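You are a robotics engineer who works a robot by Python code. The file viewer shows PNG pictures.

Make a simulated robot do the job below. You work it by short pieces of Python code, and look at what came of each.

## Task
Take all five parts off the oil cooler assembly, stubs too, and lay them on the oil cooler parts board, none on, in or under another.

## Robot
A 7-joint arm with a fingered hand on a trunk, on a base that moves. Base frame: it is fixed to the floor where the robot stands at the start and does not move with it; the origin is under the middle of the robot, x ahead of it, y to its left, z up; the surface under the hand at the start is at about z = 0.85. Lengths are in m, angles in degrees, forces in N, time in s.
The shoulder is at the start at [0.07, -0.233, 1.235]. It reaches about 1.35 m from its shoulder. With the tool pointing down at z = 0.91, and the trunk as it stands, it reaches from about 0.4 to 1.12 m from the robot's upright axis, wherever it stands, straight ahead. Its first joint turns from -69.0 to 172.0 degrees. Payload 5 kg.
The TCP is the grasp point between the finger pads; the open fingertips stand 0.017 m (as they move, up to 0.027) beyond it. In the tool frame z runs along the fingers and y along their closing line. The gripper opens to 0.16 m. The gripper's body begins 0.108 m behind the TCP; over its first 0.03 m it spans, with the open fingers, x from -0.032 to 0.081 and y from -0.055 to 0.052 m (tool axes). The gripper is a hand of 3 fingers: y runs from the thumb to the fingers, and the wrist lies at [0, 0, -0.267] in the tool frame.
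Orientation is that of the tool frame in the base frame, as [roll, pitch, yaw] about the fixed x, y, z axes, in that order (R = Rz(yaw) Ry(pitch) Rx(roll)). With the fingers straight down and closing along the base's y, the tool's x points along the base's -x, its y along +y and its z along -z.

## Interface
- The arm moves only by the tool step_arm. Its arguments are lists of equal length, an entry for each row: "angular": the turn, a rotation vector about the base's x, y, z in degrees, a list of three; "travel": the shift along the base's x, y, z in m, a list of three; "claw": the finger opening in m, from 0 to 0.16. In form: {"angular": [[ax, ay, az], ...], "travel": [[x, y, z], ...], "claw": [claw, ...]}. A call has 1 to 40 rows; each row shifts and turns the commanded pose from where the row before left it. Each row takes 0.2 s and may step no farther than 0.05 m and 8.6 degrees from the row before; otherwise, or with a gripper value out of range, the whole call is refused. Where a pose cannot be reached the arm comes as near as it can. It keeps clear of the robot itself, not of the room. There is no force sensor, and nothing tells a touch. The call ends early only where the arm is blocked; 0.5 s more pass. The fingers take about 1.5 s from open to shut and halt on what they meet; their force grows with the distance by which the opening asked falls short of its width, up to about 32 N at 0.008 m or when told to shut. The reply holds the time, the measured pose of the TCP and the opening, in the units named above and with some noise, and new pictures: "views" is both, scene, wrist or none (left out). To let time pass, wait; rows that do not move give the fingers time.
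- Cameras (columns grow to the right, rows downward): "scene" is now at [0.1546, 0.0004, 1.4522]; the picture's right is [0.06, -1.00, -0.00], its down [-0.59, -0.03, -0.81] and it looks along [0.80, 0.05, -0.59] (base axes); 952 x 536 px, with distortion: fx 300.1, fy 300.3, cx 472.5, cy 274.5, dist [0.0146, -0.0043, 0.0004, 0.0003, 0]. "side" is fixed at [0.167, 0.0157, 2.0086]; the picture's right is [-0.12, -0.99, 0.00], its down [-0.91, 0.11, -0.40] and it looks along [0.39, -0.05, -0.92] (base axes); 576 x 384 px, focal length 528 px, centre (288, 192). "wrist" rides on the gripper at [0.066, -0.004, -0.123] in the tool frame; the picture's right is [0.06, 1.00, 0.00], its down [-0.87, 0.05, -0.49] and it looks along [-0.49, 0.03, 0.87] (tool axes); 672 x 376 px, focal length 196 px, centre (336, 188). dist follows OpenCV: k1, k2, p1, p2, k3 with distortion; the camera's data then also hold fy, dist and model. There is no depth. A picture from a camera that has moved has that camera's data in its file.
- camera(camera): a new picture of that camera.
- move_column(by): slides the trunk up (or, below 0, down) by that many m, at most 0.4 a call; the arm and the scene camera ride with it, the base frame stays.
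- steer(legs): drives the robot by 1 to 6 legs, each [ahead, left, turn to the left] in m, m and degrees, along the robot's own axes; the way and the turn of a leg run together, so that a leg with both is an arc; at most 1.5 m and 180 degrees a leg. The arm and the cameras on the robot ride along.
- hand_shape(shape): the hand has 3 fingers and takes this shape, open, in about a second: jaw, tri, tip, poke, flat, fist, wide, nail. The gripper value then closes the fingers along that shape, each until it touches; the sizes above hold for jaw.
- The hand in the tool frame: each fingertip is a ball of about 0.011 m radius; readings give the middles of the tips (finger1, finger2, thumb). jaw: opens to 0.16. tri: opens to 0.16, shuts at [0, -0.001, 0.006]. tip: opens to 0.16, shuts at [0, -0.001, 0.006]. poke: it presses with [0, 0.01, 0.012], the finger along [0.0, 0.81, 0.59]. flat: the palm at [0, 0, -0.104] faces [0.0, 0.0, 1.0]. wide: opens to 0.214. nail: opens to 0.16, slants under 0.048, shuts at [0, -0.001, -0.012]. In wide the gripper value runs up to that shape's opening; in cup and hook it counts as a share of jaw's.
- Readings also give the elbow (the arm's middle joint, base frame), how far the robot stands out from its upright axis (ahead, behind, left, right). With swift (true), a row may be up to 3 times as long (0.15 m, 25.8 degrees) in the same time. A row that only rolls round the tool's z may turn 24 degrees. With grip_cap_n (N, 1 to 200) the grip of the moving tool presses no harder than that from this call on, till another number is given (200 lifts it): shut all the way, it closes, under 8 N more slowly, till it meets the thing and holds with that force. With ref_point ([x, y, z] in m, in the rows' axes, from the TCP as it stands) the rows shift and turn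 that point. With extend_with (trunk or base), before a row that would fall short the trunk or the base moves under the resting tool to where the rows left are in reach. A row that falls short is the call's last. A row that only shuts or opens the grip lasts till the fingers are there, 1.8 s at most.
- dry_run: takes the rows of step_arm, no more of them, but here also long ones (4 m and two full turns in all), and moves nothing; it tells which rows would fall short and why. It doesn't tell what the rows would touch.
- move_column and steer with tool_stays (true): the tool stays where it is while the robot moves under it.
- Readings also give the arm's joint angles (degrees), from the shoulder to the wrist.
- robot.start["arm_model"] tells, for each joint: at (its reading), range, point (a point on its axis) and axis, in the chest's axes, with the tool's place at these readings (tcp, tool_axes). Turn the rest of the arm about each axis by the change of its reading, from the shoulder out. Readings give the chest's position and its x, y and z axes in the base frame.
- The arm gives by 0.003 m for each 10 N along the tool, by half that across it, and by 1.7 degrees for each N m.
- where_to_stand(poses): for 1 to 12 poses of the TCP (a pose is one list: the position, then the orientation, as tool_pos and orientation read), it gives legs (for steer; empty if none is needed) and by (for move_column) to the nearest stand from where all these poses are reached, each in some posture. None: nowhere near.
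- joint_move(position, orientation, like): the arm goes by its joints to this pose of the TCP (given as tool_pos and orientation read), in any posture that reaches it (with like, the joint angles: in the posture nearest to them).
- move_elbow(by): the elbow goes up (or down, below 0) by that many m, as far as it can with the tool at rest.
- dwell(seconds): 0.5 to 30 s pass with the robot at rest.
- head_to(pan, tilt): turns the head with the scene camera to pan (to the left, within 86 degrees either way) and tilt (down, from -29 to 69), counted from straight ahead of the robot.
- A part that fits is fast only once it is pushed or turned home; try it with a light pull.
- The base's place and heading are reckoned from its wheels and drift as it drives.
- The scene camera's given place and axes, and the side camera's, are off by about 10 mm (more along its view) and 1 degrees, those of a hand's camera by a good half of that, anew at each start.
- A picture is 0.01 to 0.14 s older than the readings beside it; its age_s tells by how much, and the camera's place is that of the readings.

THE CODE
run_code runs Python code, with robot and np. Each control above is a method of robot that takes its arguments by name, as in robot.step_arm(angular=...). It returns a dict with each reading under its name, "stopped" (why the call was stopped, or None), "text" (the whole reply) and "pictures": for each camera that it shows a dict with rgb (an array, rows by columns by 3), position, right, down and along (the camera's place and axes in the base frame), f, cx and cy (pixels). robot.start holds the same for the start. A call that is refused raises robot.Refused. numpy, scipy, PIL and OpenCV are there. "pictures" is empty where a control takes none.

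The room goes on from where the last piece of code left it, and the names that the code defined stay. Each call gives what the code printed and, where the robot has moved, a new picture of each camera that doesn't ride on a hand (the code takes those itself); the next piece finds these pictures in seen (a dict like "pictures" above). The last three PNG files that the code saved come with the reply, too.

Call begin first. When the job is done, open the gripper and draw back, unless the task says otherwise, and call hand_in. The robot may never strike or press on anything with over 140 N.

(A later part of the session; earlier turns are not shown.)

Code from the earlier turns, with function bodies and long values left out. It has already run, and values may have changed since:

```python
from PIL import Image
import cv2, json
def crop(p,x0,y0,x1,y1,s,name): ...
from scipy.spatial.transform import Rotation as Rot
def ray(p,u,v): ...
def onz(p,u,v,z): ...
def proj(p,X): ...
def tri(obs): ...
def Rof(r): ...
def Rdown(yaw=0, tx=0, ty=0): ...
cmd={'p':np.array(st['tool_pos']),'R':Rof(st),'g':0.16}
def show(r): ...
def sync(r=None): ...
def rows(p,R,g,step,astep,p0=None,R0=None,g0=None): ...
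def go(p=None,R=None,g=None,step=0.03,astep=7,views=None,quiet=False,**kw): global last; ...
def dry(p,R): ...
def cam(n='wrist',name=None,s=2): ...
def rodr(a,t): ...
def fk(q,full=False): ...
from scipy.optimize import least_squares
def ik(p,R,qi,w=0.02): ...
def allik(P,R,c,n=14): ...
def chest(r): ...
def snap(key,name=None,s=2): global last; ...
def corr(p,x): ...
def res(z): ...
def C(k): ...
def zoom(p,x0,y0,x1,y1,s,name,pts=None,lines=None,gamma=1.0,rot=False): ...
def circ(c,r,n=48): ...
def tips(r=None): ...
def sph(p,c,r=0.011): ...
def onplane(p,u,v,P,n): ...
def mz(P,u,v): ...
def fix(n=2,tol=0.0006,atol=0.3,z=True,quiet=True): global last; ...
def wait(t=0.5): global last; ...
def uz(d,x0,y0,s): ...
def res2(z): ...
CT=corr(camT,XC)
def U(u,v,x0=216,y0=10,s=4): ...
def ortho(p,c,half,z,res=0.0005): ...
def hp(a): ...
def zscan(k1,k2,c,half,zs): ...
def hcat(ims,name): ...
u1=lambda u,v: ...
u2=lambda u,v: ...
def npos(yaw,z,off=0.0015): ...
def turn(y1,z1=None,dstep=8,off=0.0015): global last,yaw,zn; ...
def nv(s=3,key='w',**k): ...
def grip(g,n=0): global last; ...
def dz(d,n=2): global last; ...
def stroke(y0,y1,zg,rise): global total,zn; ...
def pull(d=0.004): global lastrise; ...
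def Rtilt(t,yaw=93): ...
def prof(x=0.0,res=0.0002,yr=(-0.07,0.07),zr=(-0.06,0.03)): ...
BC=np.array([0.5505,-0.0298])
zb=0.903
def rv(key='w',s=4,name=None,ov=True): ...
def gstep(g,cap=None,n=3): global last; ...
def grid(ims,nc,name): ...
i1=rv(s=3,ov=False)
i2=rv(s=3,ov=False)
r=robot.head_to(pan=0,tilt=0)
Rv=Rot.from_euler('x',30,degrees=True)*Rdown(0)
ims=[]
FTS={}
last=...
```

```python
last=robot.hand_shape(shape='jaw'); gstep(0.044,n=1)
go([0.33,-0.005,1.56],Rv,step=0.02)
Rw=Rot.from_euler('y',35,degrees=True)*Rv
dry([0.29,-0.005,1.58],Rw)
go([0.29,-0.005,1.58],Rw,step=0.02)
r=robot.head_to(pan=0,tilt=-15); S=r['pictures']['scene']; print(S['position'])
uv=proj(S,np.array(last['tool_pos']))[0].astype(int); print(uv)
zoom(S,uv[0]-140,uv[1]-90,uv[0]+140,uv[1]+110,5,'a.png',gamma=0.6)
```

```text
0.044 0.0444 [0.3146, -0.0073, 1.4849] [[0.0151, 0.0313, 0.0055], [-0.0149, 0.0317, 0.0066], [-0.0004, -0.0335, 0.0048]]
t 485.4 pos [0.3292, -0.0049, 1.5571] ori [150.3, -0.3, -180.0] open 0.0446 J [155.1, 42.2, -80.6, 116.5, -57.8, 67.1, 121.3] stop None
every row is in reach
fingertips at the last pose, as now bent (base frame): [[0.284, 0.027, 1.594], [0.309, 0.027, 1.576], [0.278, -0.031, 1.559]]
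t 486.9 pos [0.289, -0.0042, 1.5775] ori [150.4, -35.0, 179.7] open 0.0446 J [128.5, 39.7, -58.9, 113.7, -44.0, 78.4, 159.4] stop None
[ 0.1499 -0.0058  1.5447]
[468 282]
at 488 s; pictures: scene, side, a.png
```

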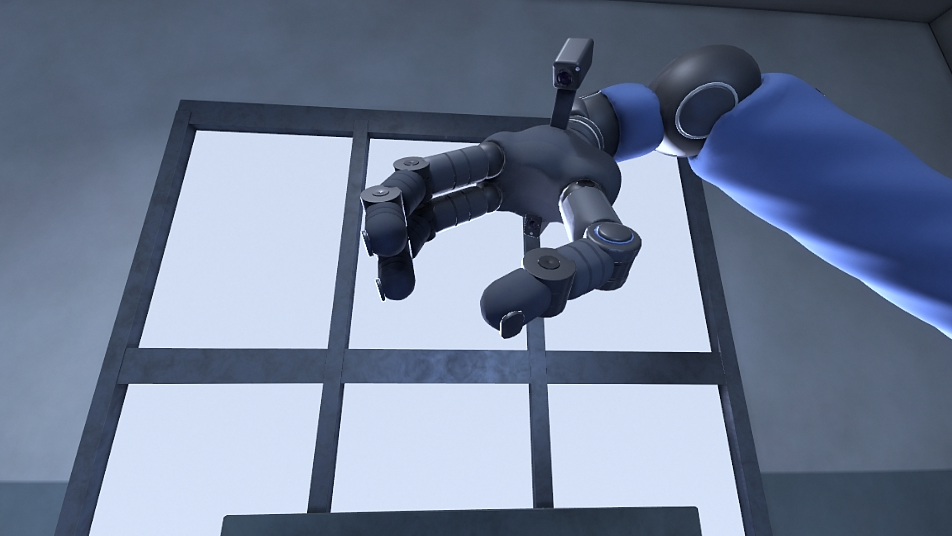

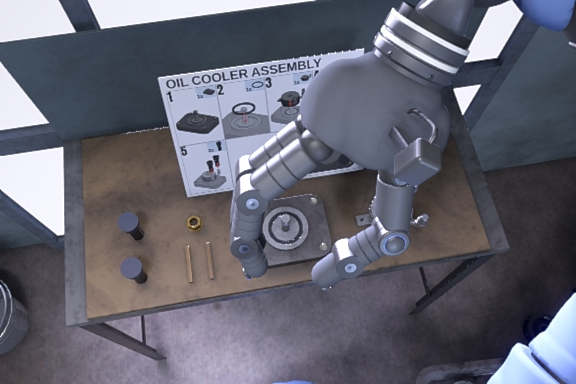

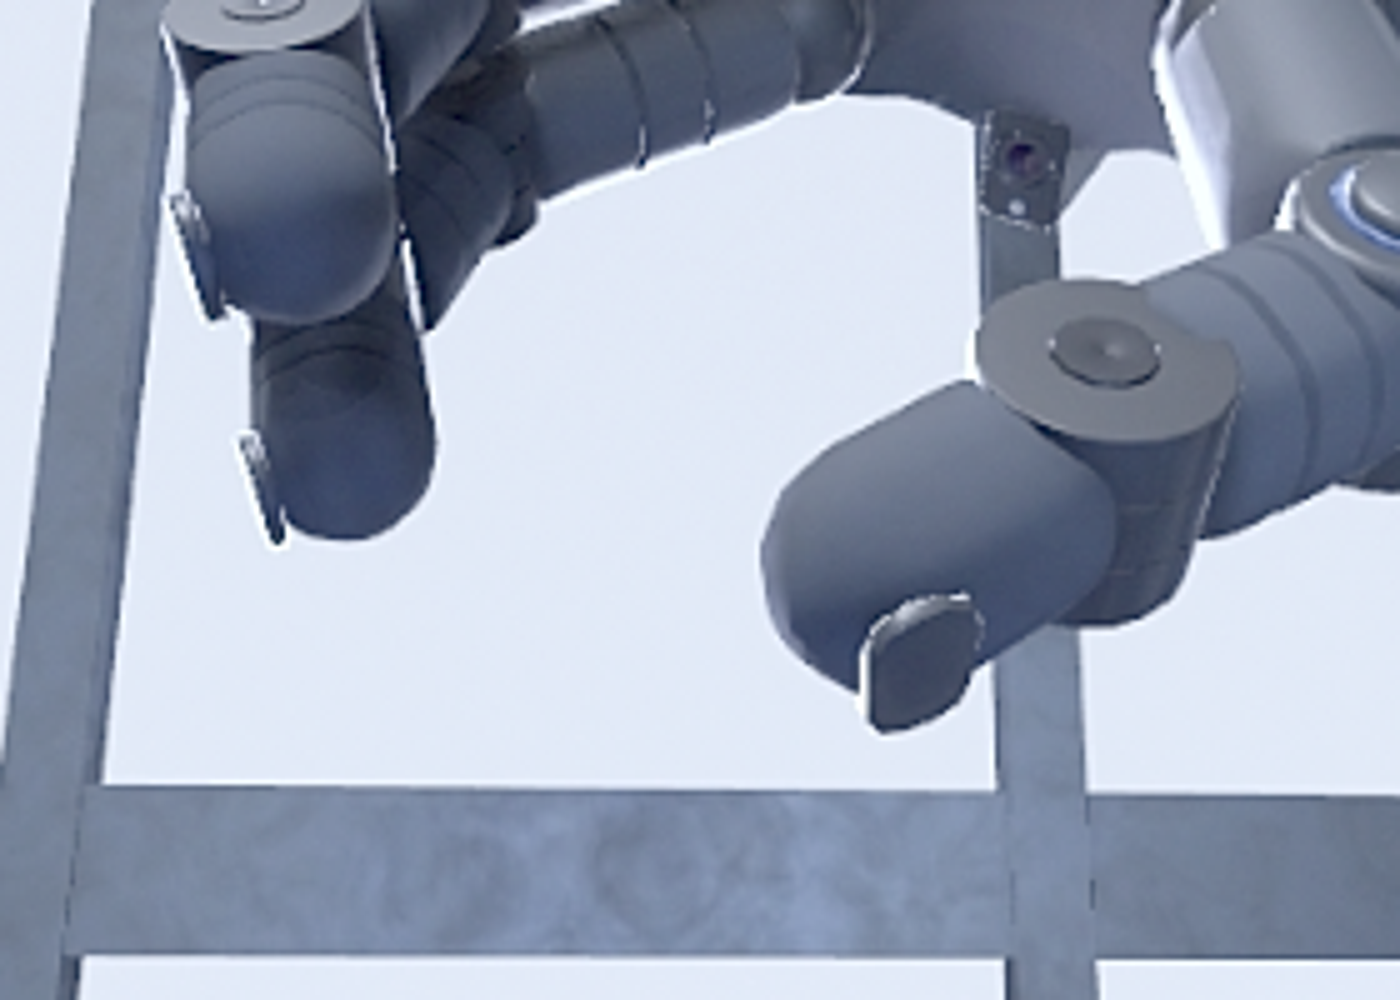

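```python
print(FTS)
go([0.37,0.0,1.47],Rv,quiet=True)
go([0.5,-0.03,1.3],Rdown(0),quiet=True)
r=robot.head_to(pan=-3,tilt=45)
go([0.53,-0.03,1.02],Rdown(93),step=0.035,quiet=True); gstep(0.075,200,n=1)
go([BC[0]-0.022,BC[1]-0.001,0.93],step=0.015); wait(0.5); fix(quiet=False)
from scipy.ndimage import map_coordinates
def toolframe(r=None):
    r=r or last; return np.array(r['tool_pos']),Rof(r)
def fitboss(p,R,c0,show=None,rad=0.049):
    # centre of the boss top in the tool frame; R = tool rotation
    g=cv2.GaussianBlur(cv2.cvtColor(p['rgb'],cv2.COLOR_RGB2GRAY).astype(np.float32),(0,0),0.6)
    ex,ey=R.inv().apply([1,0,0]),R.inv().apply([0,1,0]); c=np.array(c0,float)
    th=np.linspace(0,2*np.pi,180,endpoint=False); D=np.outer(np.cos(th),ex)+np.outer(np.sin(th),ey)
    for wdt in (0.004,0.002,0.0012):
        rs=np.linspace(-wdt,wdt,41)
        X=c+(rad+rs)[None,:,None]*D[:,None,:]; uv=proj(CT,X.reshape(-1,3)).reshape(len(th),-1,2)
        v=map_coordinates(g,[uv[...,1]-.5,uv[...,0]-.5],order=3); gr=-np.gradient(v,rs,axis=1)/1000
        k=gr.argmax(1); ok=(k>1)&(k<39)&(gr.max(1)>5)&(v.max(1)<235)
        E=uv[np.arange(len(th)),k][ok]; d=np.array([ray(CT,*e)[1] for e in E]); n=np.cross(ex,ey)
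        def f(c):
            P=CT['position']+d*(((c-CT['position'])@n)/(d@n))[:,None]; return (np.linalg.norm(P-c,axis=1)-rad)*1000
        s=least_squares(f,c,loss='cauchy',f_scale=0.2,x_scale=0.001); c=s.x
    return c,int((np.abs(s.fun)<0.3).sum())
def look(name=None,res=0.00016,half=0.056):
    p=snap('w'); P,R=toolframe(); c,n=fitboss(p,R,R.inv().apply(np.r_[BC,zb]-P))
    q=dict(CT); q['rgb']=p['rgb']; q['position']=R.apply(CT['position']-c)
    for k in('right','down','along'): q[k]=R.apply(CT[k])
    a=ortho(q,(0,0),half,0,res); a=(255*np.clip(a/220.,0,1)**0.75).astype(np.uint8); im=Image.fromarray(a)
    print('boss in tool',(c*1000).round(2),n,'base',(P+R.apply(c)).round(4),'cmd z',round(cmd['p'][2],4),'z',P[2],'open',last['opening'])
    if name: im.save(name)
    return im,c
im,c=look('a.png'); im,c=look(); im,c=look()
```

```text
{('jaw', 0.056): [[0.0159, 0.0379, 0.0062], [-0.0159, 0.039, 0.0063], [0.0001, -0.0398, 0.0039]], ('jaw', 0.042): [[0.015, 0.0312, 0.0068], [-0.015, 0.032, 0.0073], [0.0003, -0.0329, 0.0053]], ('nail', 0.07): [[0.0153, 0.0447, 0.0053], [-0.0145, 0.0451, 0.0046], [0.0001, -0.0474, 0.0033]], ('nail', 0.064): [[0.0153, 0.0419, 0.0012], [-0.0156, 0.0421, 0.0007], [-0.0001, -0.0428, -0.0009]], ('nail', 0.06): [[0.0148, 0.0399, -0.0025], [-0.0151, 0.0406, -0.0024], [0.0007, -0.0422, -0.004]], ('nail', 0.056): [[0.0156, 0.0392, -0.005], [-0.0155, 0.0375, -0.0062], [0.0002, -0.0405, -0.0072]], ('nail', 0.052): [[0.0157, 0.0365, -0.0089], [-0.0152, 0.0361, -0.0091], [0.0006, -0.0374, -0.0098]], ('nail', 0.048): [[0.0154, 0.0332, -0.0121], [-0.0149, 0.0348, -0.011], [0.0006, -0.036, -0.0135]]}
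0.075 0.0744 [0.5291, -0.0289, 1.0175] [[0.0157, 0.0485, 0.0058], [-0.0145, 0.0477, 0.0065], [0.0001, -0.051, 0.0048]]
t 499.9 pos [0.527, -0.0302, 0.9247] ori [-179.9, -0.3, -87.4] open 0.0745 J [123.8, 19.2, -121.6, 132.7, -55.6, 11.2, 15.2] stop None
t 501.5 pos [0.5301, -0.0316, 0.9305] ori [179.9, -0.1, -86.9] open 0.0745 J [124.1, 19.6, -121.4, 132.5, -55.7, 11.8, 14.3] stop None
boss in tool [ -0.71 -20.62  26.59] 138 base [ 0.5506 -0.0298  0.9039] cmd z 0.93 z 0.9305 open 0.0745
boss in tool [ -0.72 -20.61  26.6 ] 137 base [ 0.5506 -0.0298  0.9039] cmd z 0.93 z 0.9305 open 0.0745
boss in tool [ -0.71 -20.61  26.58] 136 base [ 0.5506 -0.0298  0.9039] cmd z 0.93 z 0.9305 open 0.0745
at 501 s; pictures: scene, side, a.png
```

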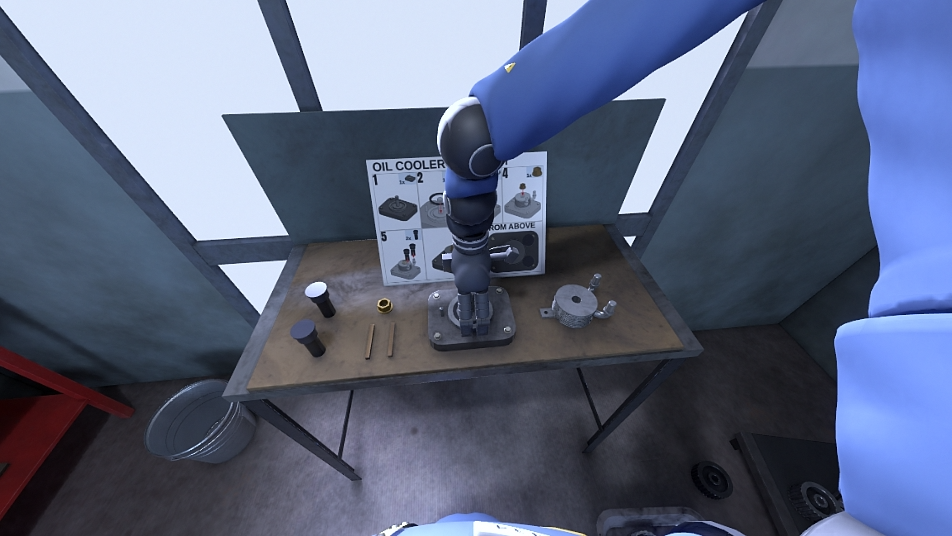

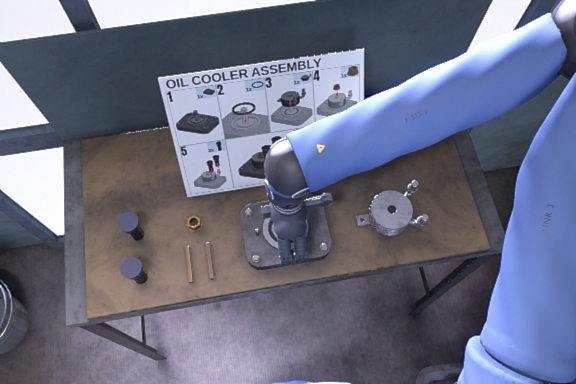

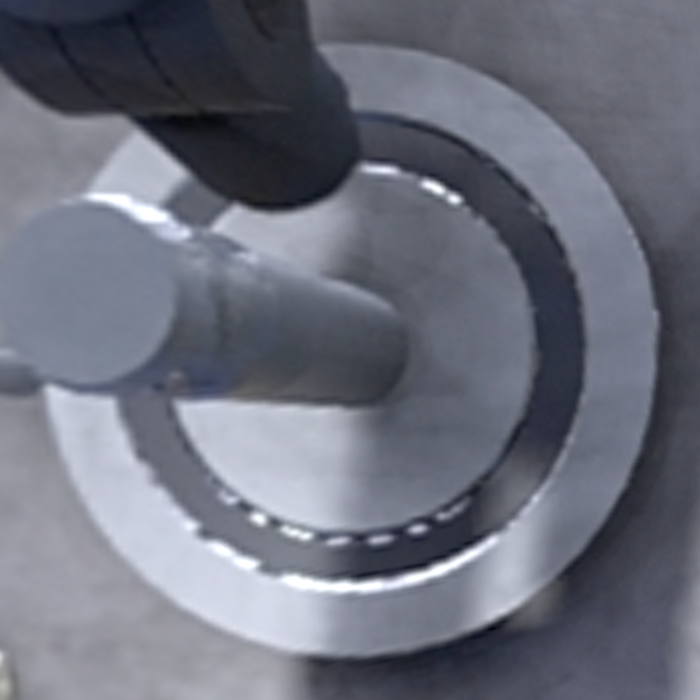

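```python
ims=[]
for dx in (0.002,-0.0005,-0.002,-0.0035,-0.005,-0.007):
    go([BC[0]-0.022+dx,BC[1]-0.001,0.930],quiet=True)
    go([BC[0]-0.022+dx,BC[1]-0.001,0.918],step=0.003,quiet=True); wait(0.5)
    im,c=look(res=0.00025); ims.append(im); print('   ',last['fingertips'][2],last['orientation'])
    go([BC[0]-0.022+dx,BC[1]-0.001,0.930],quiet=True)
grid(ims,3,'a.png')
```

```text
boss in tool [ -0.1  -19.07  15.95] 133 base [ 0.55   -0.028   0.9033] cmd z 0.918 z 0.9192 open 0.0745
    [0.0001, -0.051, 0.0048] [-179.8, -0.1, -86.7]
boss in tool [ -0.24 -20.86  16.17] 131 base [ 0.5508 -0.0289  0.9023] cmd z 0.918 z 0.9185 open 0.0748
    [0.0001, -0.051, 0.0048] [179.9, -0.1, -86.8]
boss in tool [ -0.67 -22.62  15.89] 132 base [ 0.5492 -0.0296  0.9033] cmd z 0.918 z 0.9191 open 0.0748
    [0.0001, -0.051, 0.0048] [-179.7, -0.2, -86.7]
boss in tool [ -0.41 -24.41  15.9 ] 128 base [ 0.5491 -0.0304  0.9033] cmd z 0.918 z 0.9192 open 0.0748
    [-0.0004, -0.0492, 0.0053] [-179.9, -0.1, -86.9]
boss in tool [ -1.17 -24.92  15.82] 129 base [ 0.5501 -0.0297  0.903 ] cmd z 0.918 z 0.9188 open 0.0751
    [0.0004, -0.0501, 0.0052] [-179.9, -0.1, -86.9]
boss in tool [  0.5  -26.31  15.91] 131 base [ 0.5501 -0.0298  0.9027] cmd z 0.918 z 0.9185 open 0.075
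    [-0.0004, -0.0494, 0.0047] [-179.8, -0.1, -86.8]
at 519 s; pictures: scene, side, a.png
```

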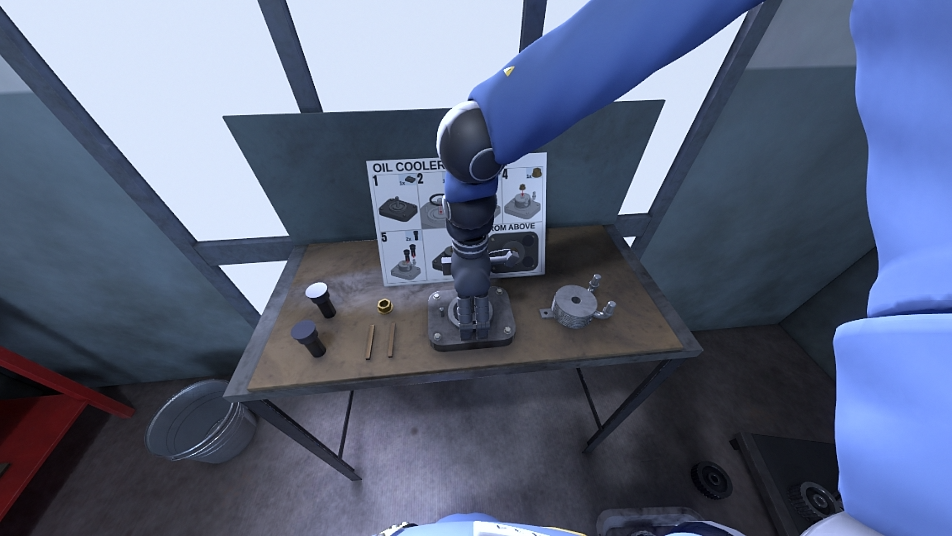

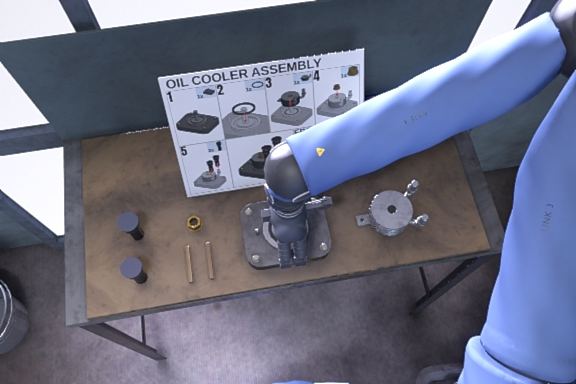

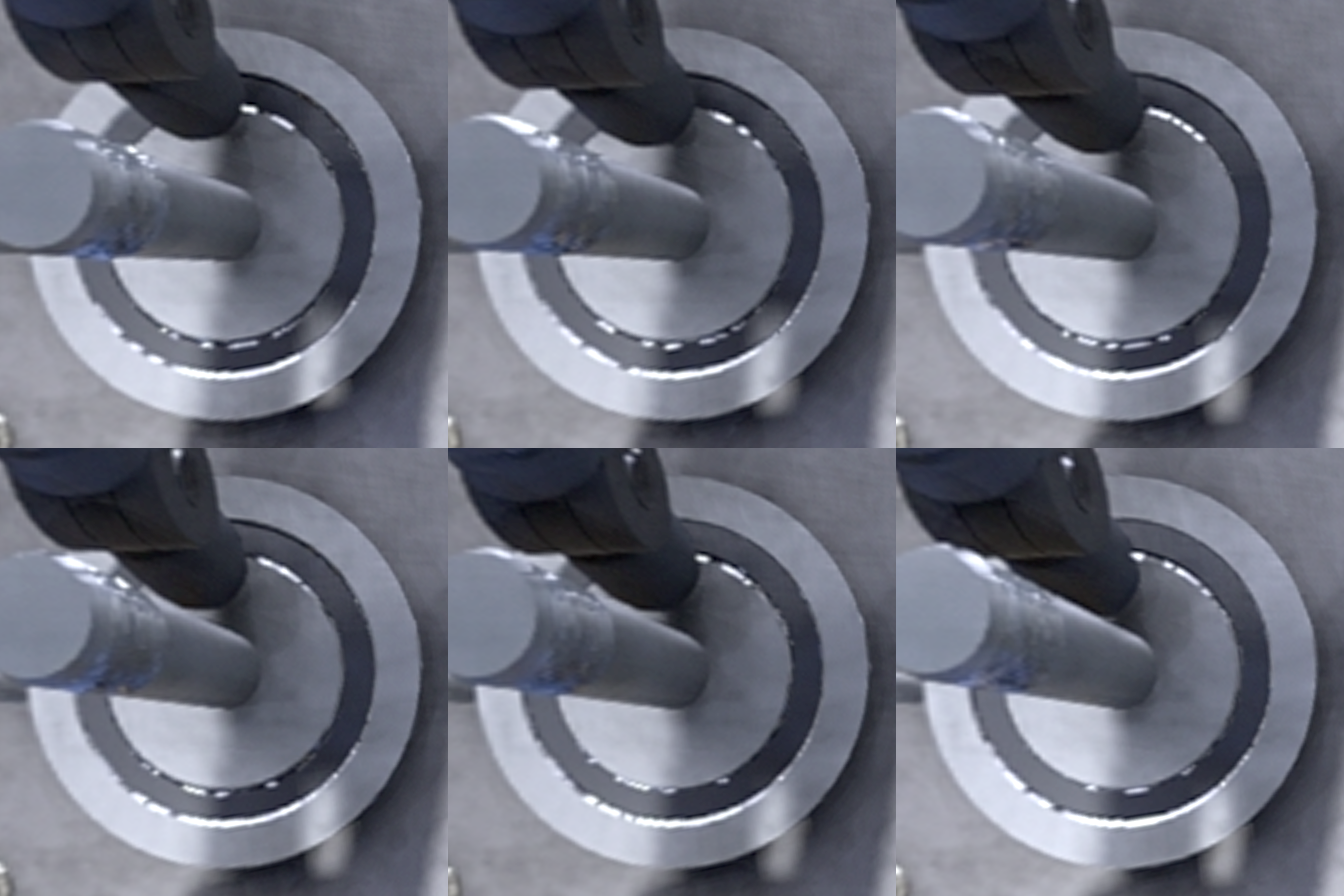

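```python
def setg(g,cap=None):
    global last
    cmd['g']=g; kw={} if cap is None else dict(grip_cap_n=cap)
    last=robot.step_arm(angular=[[0,0,0]],travel=[[0,0,0]],claw=[float(g)],**kw)
def touch(yc,zc,xc=0.0,press=0.003,res=0.00025):
    # boss centre at tool (xc,yc); expected touch at boss z_tool zc
    xy=BC+[0,-0.001]-cmd['R'].apply([xc,yc,0])[:2]
    go([*xy,zb+zc+0.012],quiet=True,step=0.015); go([*xy,zb+zc-press+0.001],step=0.003,quiet=True); wait(0.5)
    im,c=look(res=res); print('   ',last['fingertips']); go([*xy,zb+zc+0.012],quiet=True); return im
ims=[]
go([BC[0]-0.03,BC[1],0.94],quiet=True); setg(0.16); ims.append(touch(-0.049,0.015))
setg(0.11); ims.append(touch(-0.027,0.016))
setg(0.075); ims.append(touch(-0.009,0.017))
setg(0.056); ims.append(touch(-0.002,0.017))
go([BC[0],BC[1],0.945],quiet=True)
last=robot.hand_shape(shape='nail'); setg(0.064); ims.append(touch(-0.002,0.012))
setg(0.06); ims.append(touch(-0.002,0.009))
grid(ims,3,'a.png')
```

```text
boss in tool [ -1.43 -45.98  14.03] 140 base [ 0.5503 -0.0293  0.9032] cmd z 0.916 z 0.9169 open 0.1601
    [[0.0149, 0.0912, 0.0071], [-0.0149, 0.0913, 0.006], [0.0001, -0.0921, 0.0052]]
boss in tool [ -1.51 -25.98  15.36] 135 base [ 0.5501 -0.0289  0.9026] cmd z 0.917 z 0.9179 open 0.1105
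    [[0.0145, 0.0653, 0.007], [-0.0139, 0.066, 0.007], [-0.0003, -0.0662, 0.0058]]
boss in tool [-1.63 -7.45 15.98] 112 base [ 0.5501 -0.0298  0.9033] cmd z 0.918 z 0.9192 open 0.0745
    [[0.0157, 0.048, 0.0055], [-0.0149, 0.048, 0.0059], [0.0, -0.05, 0.005]]
boss in tool [-1.34 -0.7  17.36] 90 base [ 0.5507 -0.0293  0.9032] cmd z 0.918 z 0.9206 open 0.0554
    [[0.0156, 0.0391, 0.0061], [-0.0151, 0.0388, 0.0064], [-0.0002, -0.0403, 0.005]]
boss in tool [-1.97 -0.35 11.59] 89 base [ 0.5509 -0.0302  0.9039] cmd z 0.913 z 0.9155 open 0.0632
    [[0.0154, 0.0432, 0.0006], [-0.0151, 0.0423, -0.0003], [-0.0002, -0.0435, -0.0006]]
boss in tool [-1.6  -1.    8.29] 94 base [ 0.5503 -0.0291  0.9031] cmd z 0.91 z 0.9114 open 0.06
    [[0.0142, 0.0401, -0.003], [-0.0146, 0.0401, -0.0026], [0.0008, -0.0425, -0.0054]]
at 550 s; pictures: scene, side, a.png
```

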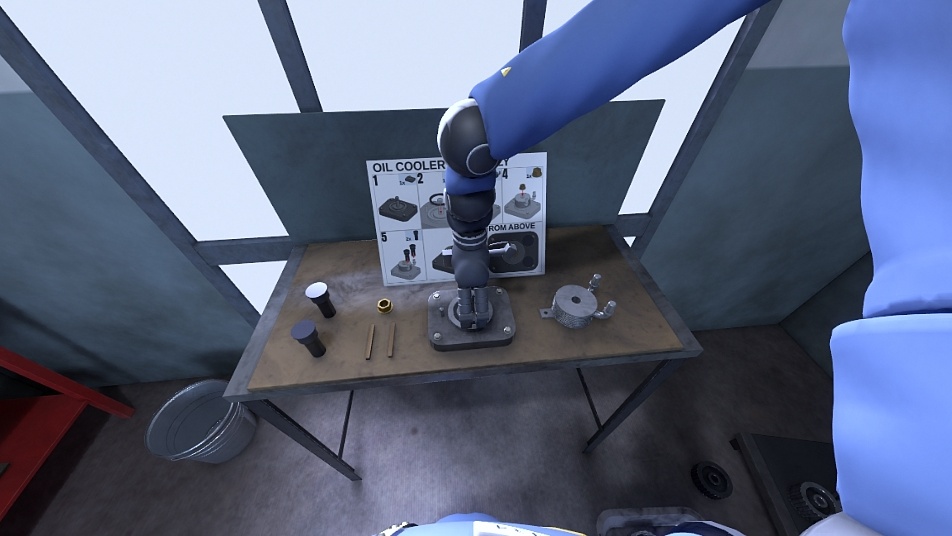

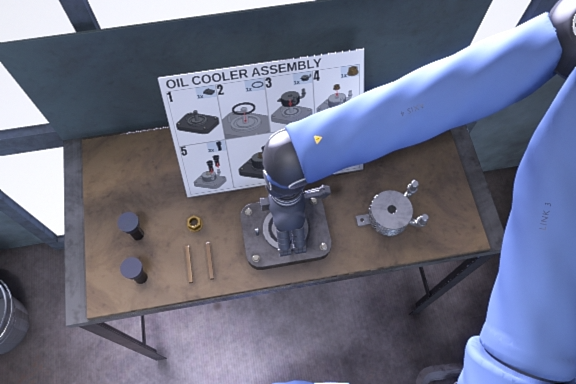

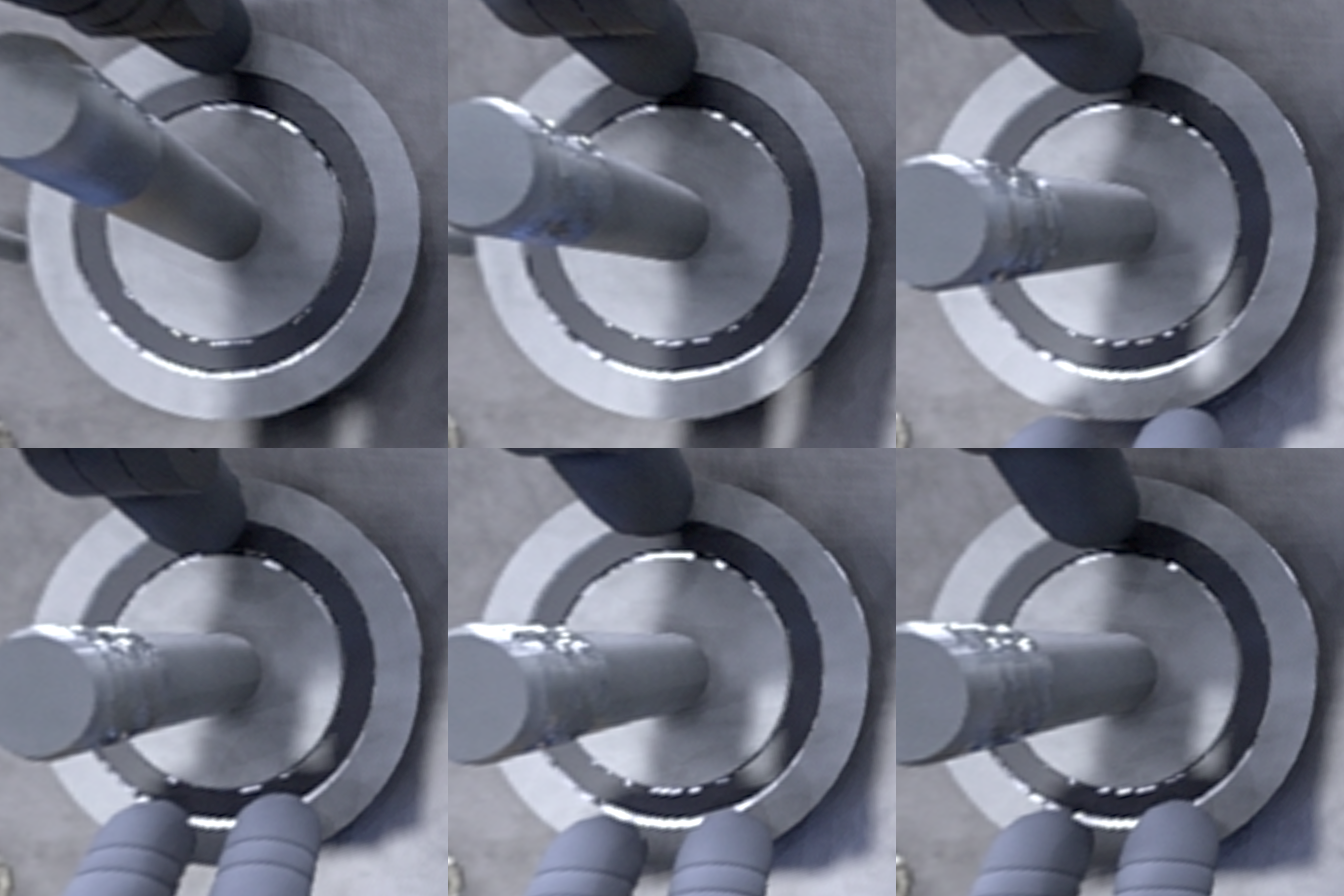

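```python
def look(name=None,res=0.00016,half=0.056,pr=True):
    global lastq
    p=snap('w'); P,R=toolframe(); c,n=fitboss(p,R,R.inv().apply(np.r_[BC,zb]-P))
    q=dict(CT); q['rgb']=p['rgb']; q['position']=R.apply(CT['position']-c)
    for k in('right','down','along'): q[k]=R.apply(CT[k])
    lastq=q
    a=ortho(q,(0,0),half,0,res); a=(255*np.clip(a/220.,0,1)**0.75).astype(np.uint8); im=Image.fromarray(a)
    if pr: print('boss in tool',(c*1000).round(2),n,'cmd',cmd['p'].round(4),'z',P[2],'open',last['opening'],'band',band(q))
    if name: im.save(name)
    return im,c
def polar(q,a0,a1,r0=0.026,r1=0.042,nr=161):
    g=cv2.cvtColor(q['rgb'],cv2.COLOR_RGB2GRAY).astype(np.float32)
    th=np.radians(np.arange(a0,a1,1.0)); rs=np.linspace(r0,r1,nr)
    X=rs[None,:,None]*np.stack([np.cos(th),np.sin(th),0*th],1)[:,None,:]; uv=proj(q,X.reshape(-1,3)).reshape(len(th),-1,2)
    return rs,map_coordinates(g,[uv[...,1]-.5,uv[...,0]-.5],order=3)
def band(q,secs=((-50,-25),(-100,-80),(-155,-135),(135,155),(170,190))):
    out=[]
    for a0,a1 in secs:
        rs,v=polar(q,a0,a1); v=np.median(v,0); gr=np.gradient(v); i=gr[:80].argmin(); j=80+gr[80:].argmax(); out.append((round(float(rs[i])*1000,1),round(float(rs[j])*1000,1)))
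    return out
go([BC[0],BC[1],0.945],quiet=True); last=robot.hand_shape(shape='jaw'); setg(0.075)
x0=BC[0]-0.018; go([x0,BC[1]-0.001,0.93],quiet=True); go([x0,BC[1]-0.001,0.9185],step=0.003,quiet=True)
ims=[]
for i in range(18):
    im,c=look(res=0.0003); ims.append(im)
    go(cmd['p']+[-0.0006,0,0],quiet=True)
grid(ims[::2],3,'a.png'); dz(0.012,3)
```

```text
boss in tool [ -0.56 -16.48  16.28] 132 cmd [ 0.5325 -0.0308  0.9185] z 0.9199 open 0.0745 band [(29.6, 38.3), (29.7, 37.4), (29.0, 37.4), (30.5, 37.3), (29.0, 37.0)]
boss in tool [  0.06 -17.35  16.27] 132 cmd [ 0.5319 -0.0308  0.9185] z 0.9204 open 0.0745 band [(30.0, 38.5), (30.2, 37.6), (28.9, 37.5), (29.3, 37.3), (30.2, 37.0)]
boss in tool [ -1.06 -18.6   16.3 ] 133 cmd [ 0.5313 -0.0308  0.9185] z 0.92 open 0.076 band [(30.1, 38.3), (30.0, 37.6), (29.1, 37.5), (29.2, 37.2), (28.6, 37.2)]
boss in tool [ -1.01 -18.49  16.3 ] 131 cmd [ 0.5307 -0.0308  0.9185] z 0.92 open 0.0755 band [(30.0, 38.4), (29.9, 37.8), (29.1, 37.4), (29.2, 37.2), (29.0, 37.0)]
boss in tool [ -0.9  -19.39  16.32] 133 cmd [ 0.5301 -0.0308  0.9185] z 0.9208 open 0.0752 band [(30.2, 38.4), (29.8, 37.8), (29.0, 37.5), (29.3, 36.9), (30.1, 37.2)]
boss in tool [ -0.87 -19.39  16.35] 129 cmd [ 0.5295 -0.0308  0.9185] z 0.9209 open 0.0751 band [(30.3, 38.4), (29.7, 37.7), (28.9, 37.5), (29.4, 36.9), (30.0, 37.1)]
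boss in tool [ -0.75 -20.23  16.42] 130 cmd [ 0.5289 -0.0308  0.9185] z 0.9193 open 0.075 band [(30.0, 38.3), (29.8, 37.8), (29.1, 37.5), (30.6, 37.2), (30.3, 37.2)]
boss in tool [ -0.68 -20.16  16.3 ] 132 cmd [ 0.5283 -0.0308  0.9185] z 0.9191 open 0.0747 band [(30.0, 38.3), (29.9, 37.8), (29.0, 37.4), (29.2, 37.0), (30.3, 37.1)]
boss in tool [ -0.57 -20.98  16.25] 131 cmd [ 0.5277 -0.0308  0.9185] z 0.919 open 0.0747 band [(30.1, 38.3), (29.9, 37.8), (29.1, 37.5), (30.5, 37.2), (29.2, 37.2)]
boss in tool [ -0.46 -21.84  16.36] 131 cmd [ 0.5271 -0.0308  0.9185] z 0.9192 open 0.0747 band [(29.9, 38.4), (29.8, 37.8), (29.2, 37.4), (29.4, 37.2), (30.3, 37.2)]
boss in tool [ -0.37 -21.76  16.2 ] 133 cmd [ 0.5265 -0.0308  0.9185] z 0.9191 open 0.0747 band [(29.8, 38.4), (29.7, 37.9), (29.0, 37.4), (29.3, 37.0), (30.2, 37.1)]
boss in tool [ -0.31 -22.85  16.14] 131 cmd [ 0.5259 -0.0308  0.9185] z 0.9199 open 0.0753 band [(30.0, 38.4), (30.0, 37.7), (29.0, 37.6), (29.1, 37.3), (30.4, 37.2)]
boss in tool [ -0.29 -22.91  16.18] 132 cmd [ 0.5253 -0.0308  0.9185] z 0.92 open 0.0753 band [(30.2, 38.2), (30.0, 37.6), (29.0, 37.5), (30.6, 37.0), (30.9, 37.2)]
boss in tool [ -0.16 -23.66  16.24] 133 cmd [ 0.5247 -0.0308  0.9185] z 0.9186 open 0.0751 band [(29.9, 38.4), (29.9, 38.0), (29.0, 37.5), (30.6, 37.2), (30.8, 37.3)]
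boss in tool [ -0.03 -24.35  16.31] 131 cmd [ 0.5241 -0.0308  0.9185] z 0.9195 open 0.0748 band [(30.0, 38.3), (30.1, 37.7), (29.0, 37.5), (30.3, 37.2), (30.7, 37.2)]
boss in tool [  0.02 -24.67  16.28] 126 cmd [ 0.5235 -0.0308  0.9185] z 0.9194 open 0.0747 band [(30.1, 38.4), (30.1, 37.8), (29.2, 37.4), (29.1, 37.1), (29.1, 37.1)]
boss in tool [  0.16 -25.32  16.4 ] 131 cmd [ 0.5229 -0.0308  0.9185] z 0.9194 open 0.0751 band [(30.0, 38.4), (30.0, 37.6), (29.0, 37.4), (29.3, 37.1), (30.6, 37.2)]
boss in tool [ -0.58 -26.33  16.54] 127 cmd [ 0.5223 -0.0308  0.9185] z 0.9202 open 0.0748 band [(29.9, 38.4), (30.1, 37.5), (29.1, 37.3), (29.2, 37.1), (31.0, 37.3)]
at 564 s; pictures: scene, side, a.png
```

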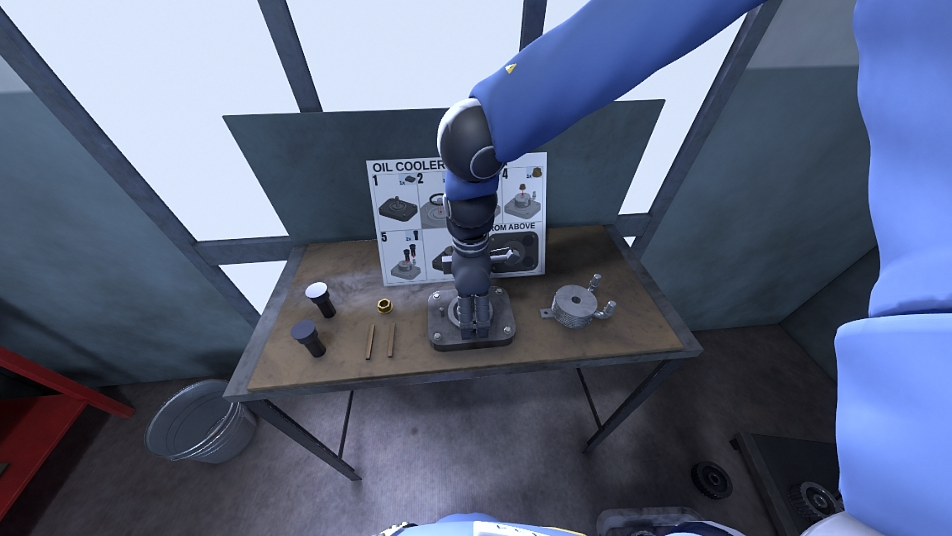

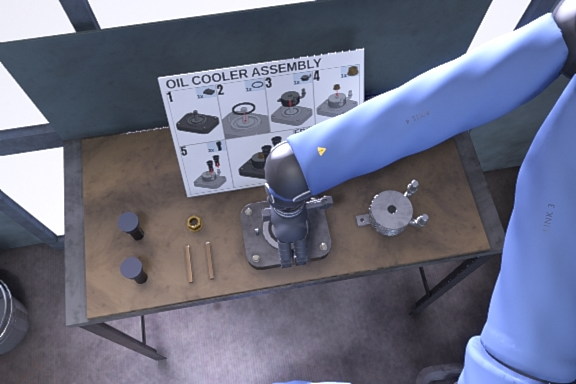

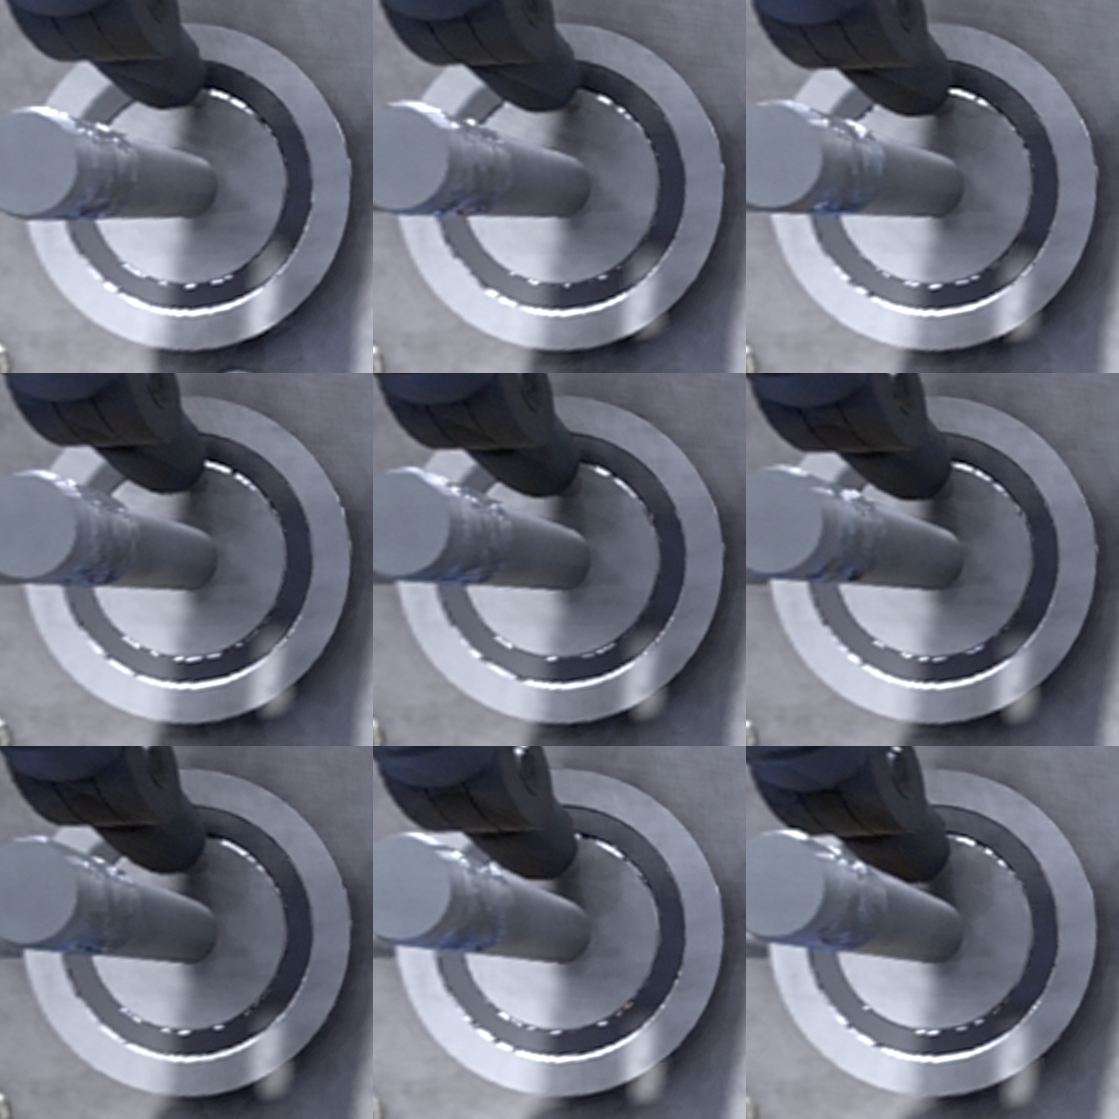

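```python
go([BC[0]-0.03,BC[1],0.94],quiet=True); setg(0.16)
def place(yc,zc,xc=0.0,**k):
    xy=BC+[0,-0.001]-cmd['R'].apply([xc,yc,0])[:2]; go([*xy,zb+zc],quiet=True,**k)
ims=[]
place(-0.059,0.03); place(-0.0595,0.0125,step=0.003); wait(0.5); ims.append(look(res=0.0002)[0])
go(cmd['p']+[0.0025,0,0],step=0.001,quiet=True); ims.append(look(res=0.0002)[0])
go(cmd['p']+[-0.005,0,0],step=0.001,quiet=True); ims.append(look(res=0.0002)[0])
go(cmd['p']+[0.0025,0,0],step=0.001,quiet=True); ims.append(look(res=0.0002)[0])
place(-0.0595,0.007,step=0.002); wait(0.5); ims.append(look(res=0.0002)[0]); print(last['fingertips'],last['orientation'])
place(-0.0595,0.03); place(-0.05,0.03); place(-0.05,0.0125,step=0.003); wait(0.5); look(res=0.0002)
place(-0.05,0.007,step=0.002); wait(0.5); ims.append(look(res=0.0002)[0]); print(last['fingertips'],last['orientation'])
place(-0.05,0.03)
grid(ims,3,'a.png')
```

```text
boss in tool [ -1.17 -54.82  16.15] 137 cmd [ 0.4911 -0.0339  0.9155] z 0.9193 open 0.1594 band [(29.8, 38.5), (29.8, 37.8), (29.0, 37.5), (29.4, 37.3), (30.3, 37.3)]
boss in tool [ -1.5  -52.83  15.66] 135 cmd [ 0.4936 -0.0339  0.9155] z 0.9187 open 0.1589 band [(29.8, 38.4), (29.7, 37.9), (29.1, 37.5), (29.0, 37.1), (28.8, 37.6)]
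boss in tool [ -1.31 -55.87  15.26] 133 cmd [ 0.4886 -0.0339  0.9155] z 0.9188 open 0.1594 band [(29.8, 38.4), (29.6, 37.9), (29.2, 37.6), (29.3, 37.2), (30.6, 37.6)]
boss in tool [ -1.38 -53.84  15.62] 134 cmd [ 0.4911 -0.0339  0.9155] z 0.9178 open 0.159 band [(29.9, 38.4), (29.7, 37.9), (29.1, 37.4), (29.0, 37.2), (30.7, 37.4)]
boss in tool [ -1.32 -53.61  14.08] 132 cmd [ 0.4911 -0.0339  0.91  ] z 0.9148 open 0.1593 band [(29.6, 38.4), (29.8, 37.9), (29.0, 37.5), (29.3, 37.2), (30.8, 37.5)]
[[0.0144, 0.0903, 0.0066], [-0.0144, 0.0913, 0.0057], [-0.0004, -0.0931, 0.0033]] [-179.0, 0.2, -87.1]
boss in tool [ -1.47 -48.07  14.1 ] 140 cmd [ 0.5006 -0.0334  0.9155] z 0.9179 open 0.1597 band [(30.1, 38.5), (29.5, 37.7), (28.9, 37.5), (29.1, 37.4), (30.2, 37.5)]
boss in tool [ -1.28 -47.47  11.68] 142 cmd [ 0.5006 -0.0334  0.91  ] z 0.9134 open 0.1595 band [(29.9, 38.4), (30.0, 38.0), (29.2, 37.5), (30.7, 37.3), (30.5, 37.4)]
[[0.0144, 0.0903, 0.0066], [-0.0144, 0.0913, 0.0057], [0.0004, -0.0932, 0.0044]] [-178.7, -0.1, -86.9]
at 580 s; pictures: scene, side, a.png
```

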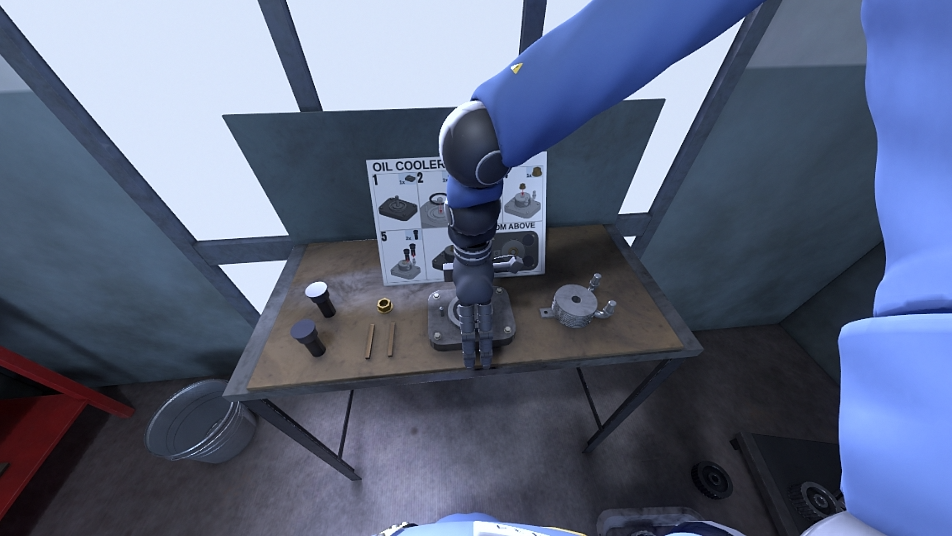

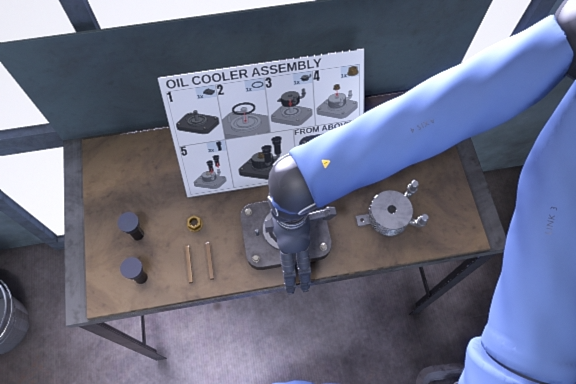

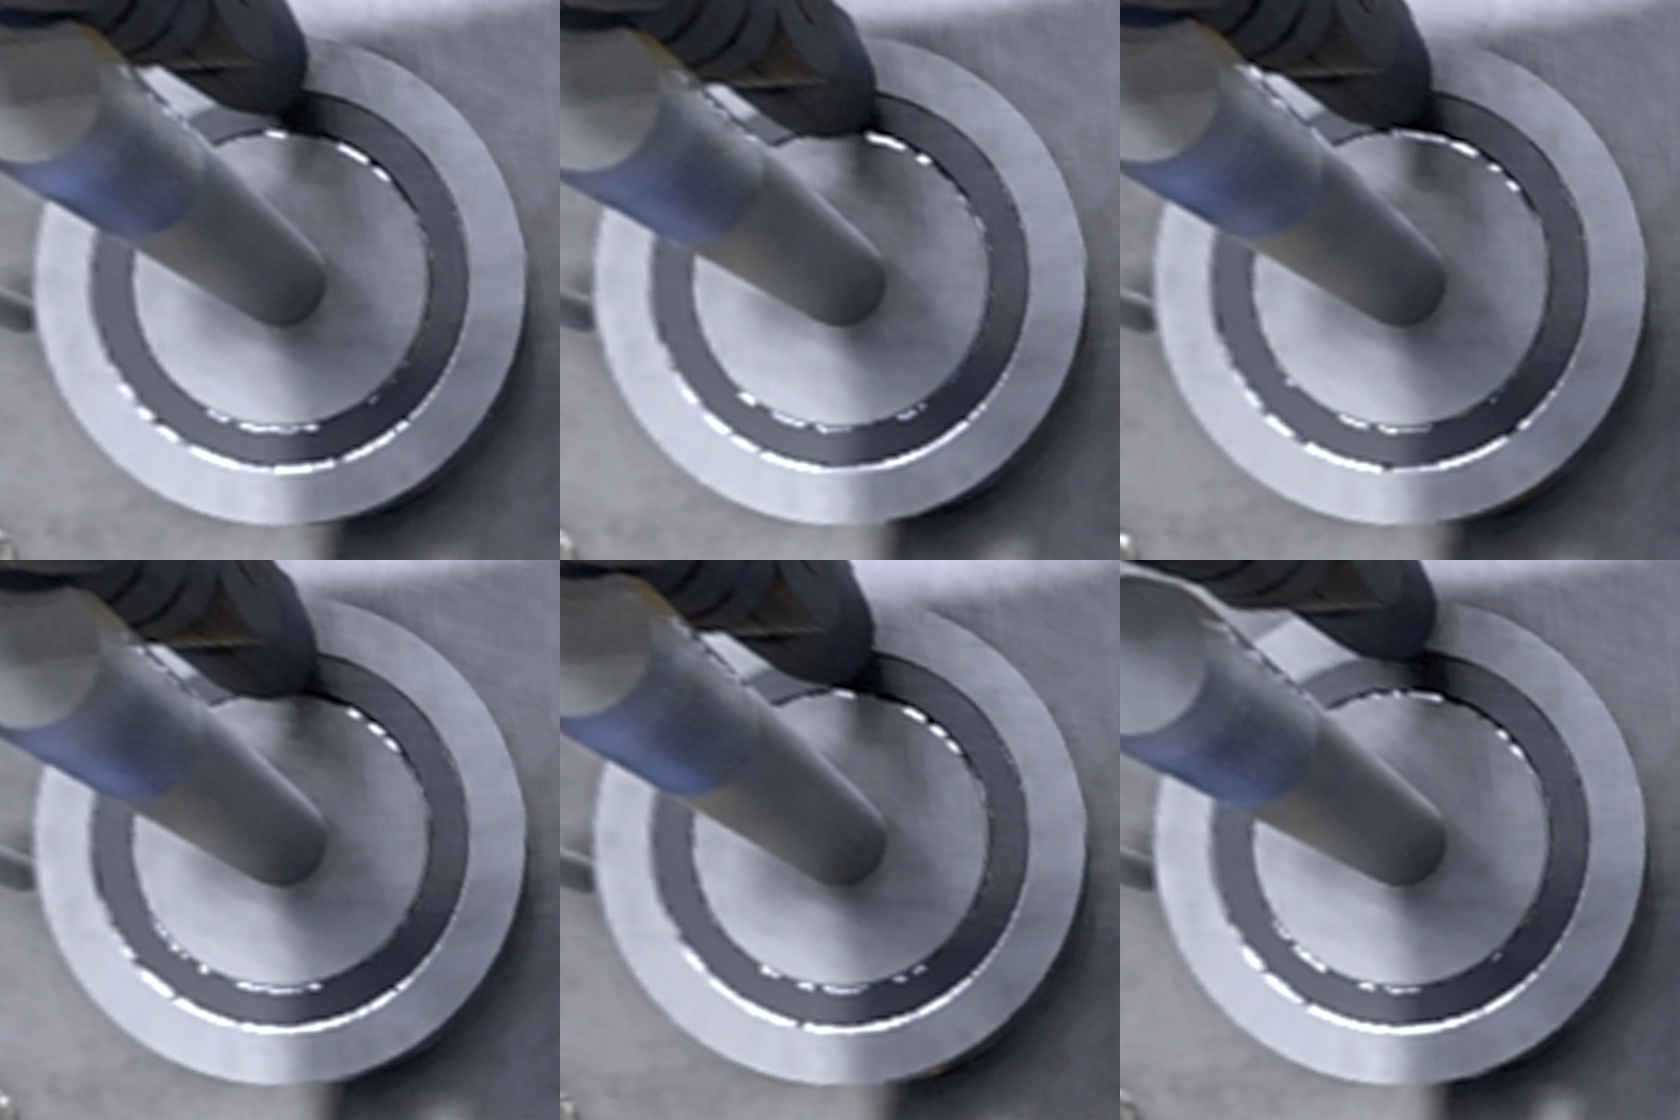

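```python
place(-0.05,0.09)
go(R=Rdown(48),quiet=True); go(R=Rdown(3),quiet=True)
setg(0.14)
place(-0.082,0.09,0.0338); place(-0.082,0.03,0.0338,step=0.015); wait(0.5); ims=[look(res=0.0002)[0]]; print(last['fingertips'])
place(-0.082,0.0115,0.0338,step=0.003); wait(0.5); ims.append(look(res=0.0002)[0])
for d in (0.003,-0.006,0.003):
    go(cmd['p']+[d,0,0],step=0.001,quiet=True); ims.append(look(res=0.0002)[0])
place(-0.082,0.006,0.0338,step=0.002); wait(0.5); ims.append(look(res=0.0002)[0]); print(last['fingertips'],last['orientation'])
place(-0.082,0.03,0.0338); place(-0.082,0.03,0.0435);place(-0.082,0.0115,0.0435,step=0.003); wait(0.5); look()
place(-0.082,0.006,0.0435,step=0.002); wait(0.5); look(); place(-0.082,0.03,0.0435)
grid(ims,3,'a.png')
```

```text
boss in tool [ 33.62 -78.39  30.63] 139 cmd [0.58   0.0529 0.933 ] z 0.9347 open 0.1392 band [(29.6, 37.3), (28.9, 37.2), (29.3, 37.3), (29.2, 37.8), (28.9, 37.5)]
[[0.0156, 0.0798, 0.0061], [-0.0151, 0.0797, 0.0065], [-0.0006, -0.0821, 0.0045]]
boss in tool [ 33.66 -78.3   14.44] 132 cmd [0.58   0.0529 0.9145] z 0.917 open 0.1394 band [(29.4, 37.0), (29.1, 37.4), (29.4, 37.2), (30.0, 37.7), (28.9, 37.6)]
boss in tool [ 35.69 -77.88  14.71] 134 cmd [0.583  0.0529 0.9145] z 0.9173 open 0.1399 band [(29.6, 37.3), (29.0, 37.2), (29.3, 37.3), (29.5, 37.6), (29.0, 37.5)]
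boss in tool [ 31.66 -77.97  14.38] 132 cmd [0.577  0.0529 0.9145] z 0.9159 open 0.1391 band [(29.6, 37.3), (29.1, 37.1), (29.3, 37.3), (29.9, 37.8), (29.0, 37.5)]
boss in tool [ 33.16 -78.92  14.51] 133 cmd [0.58   0.0529 0.9145] z 0.9176 open 0.1394 band [(29.6, 37.4), (29.0, 37.5), (29.2, 37.2), (29.9, 37.7), (29.0, 37.5)]
boss in tool [ 33.33 -79.02  14.44] 134 cmd [0.58   0.0529 0.909 ] z 0.9163 open 0.1396 band [(29.4, 37.2), (29.0, 37.4), (29.4, 37.2), (29.0, 37.8), (29.0, 37.5)]
[[0.0156, 0.0798, 0.0061], [-0.0151, 0.0797, 0.0065], [0.0003, -0.082, 0.0052]] [-178.4, -0.2, -177.4]
boss in tool [ 43.31 -78.44  14.76] 116 cmd [0.5896 0.0534 0.9145] z 0.9175 open 0.1396 band [(29.6, 37.2), (33.7, 34.8), (29.2, 37.2), (29.0, 37.7), (29.1, 37.5)]
boss in tool [ 43.35 -78.77  13.92] 117 cmd [0.5896 0.0534 0.909 ] z 0.9156 open 0.1396 band [(29.6, 37.4), (33.0, 41.1), (29.4, 37.2), (29.1, 37.8), (29.0, 37.6)]
at 602 s; pictures: scene, side, a.png
```

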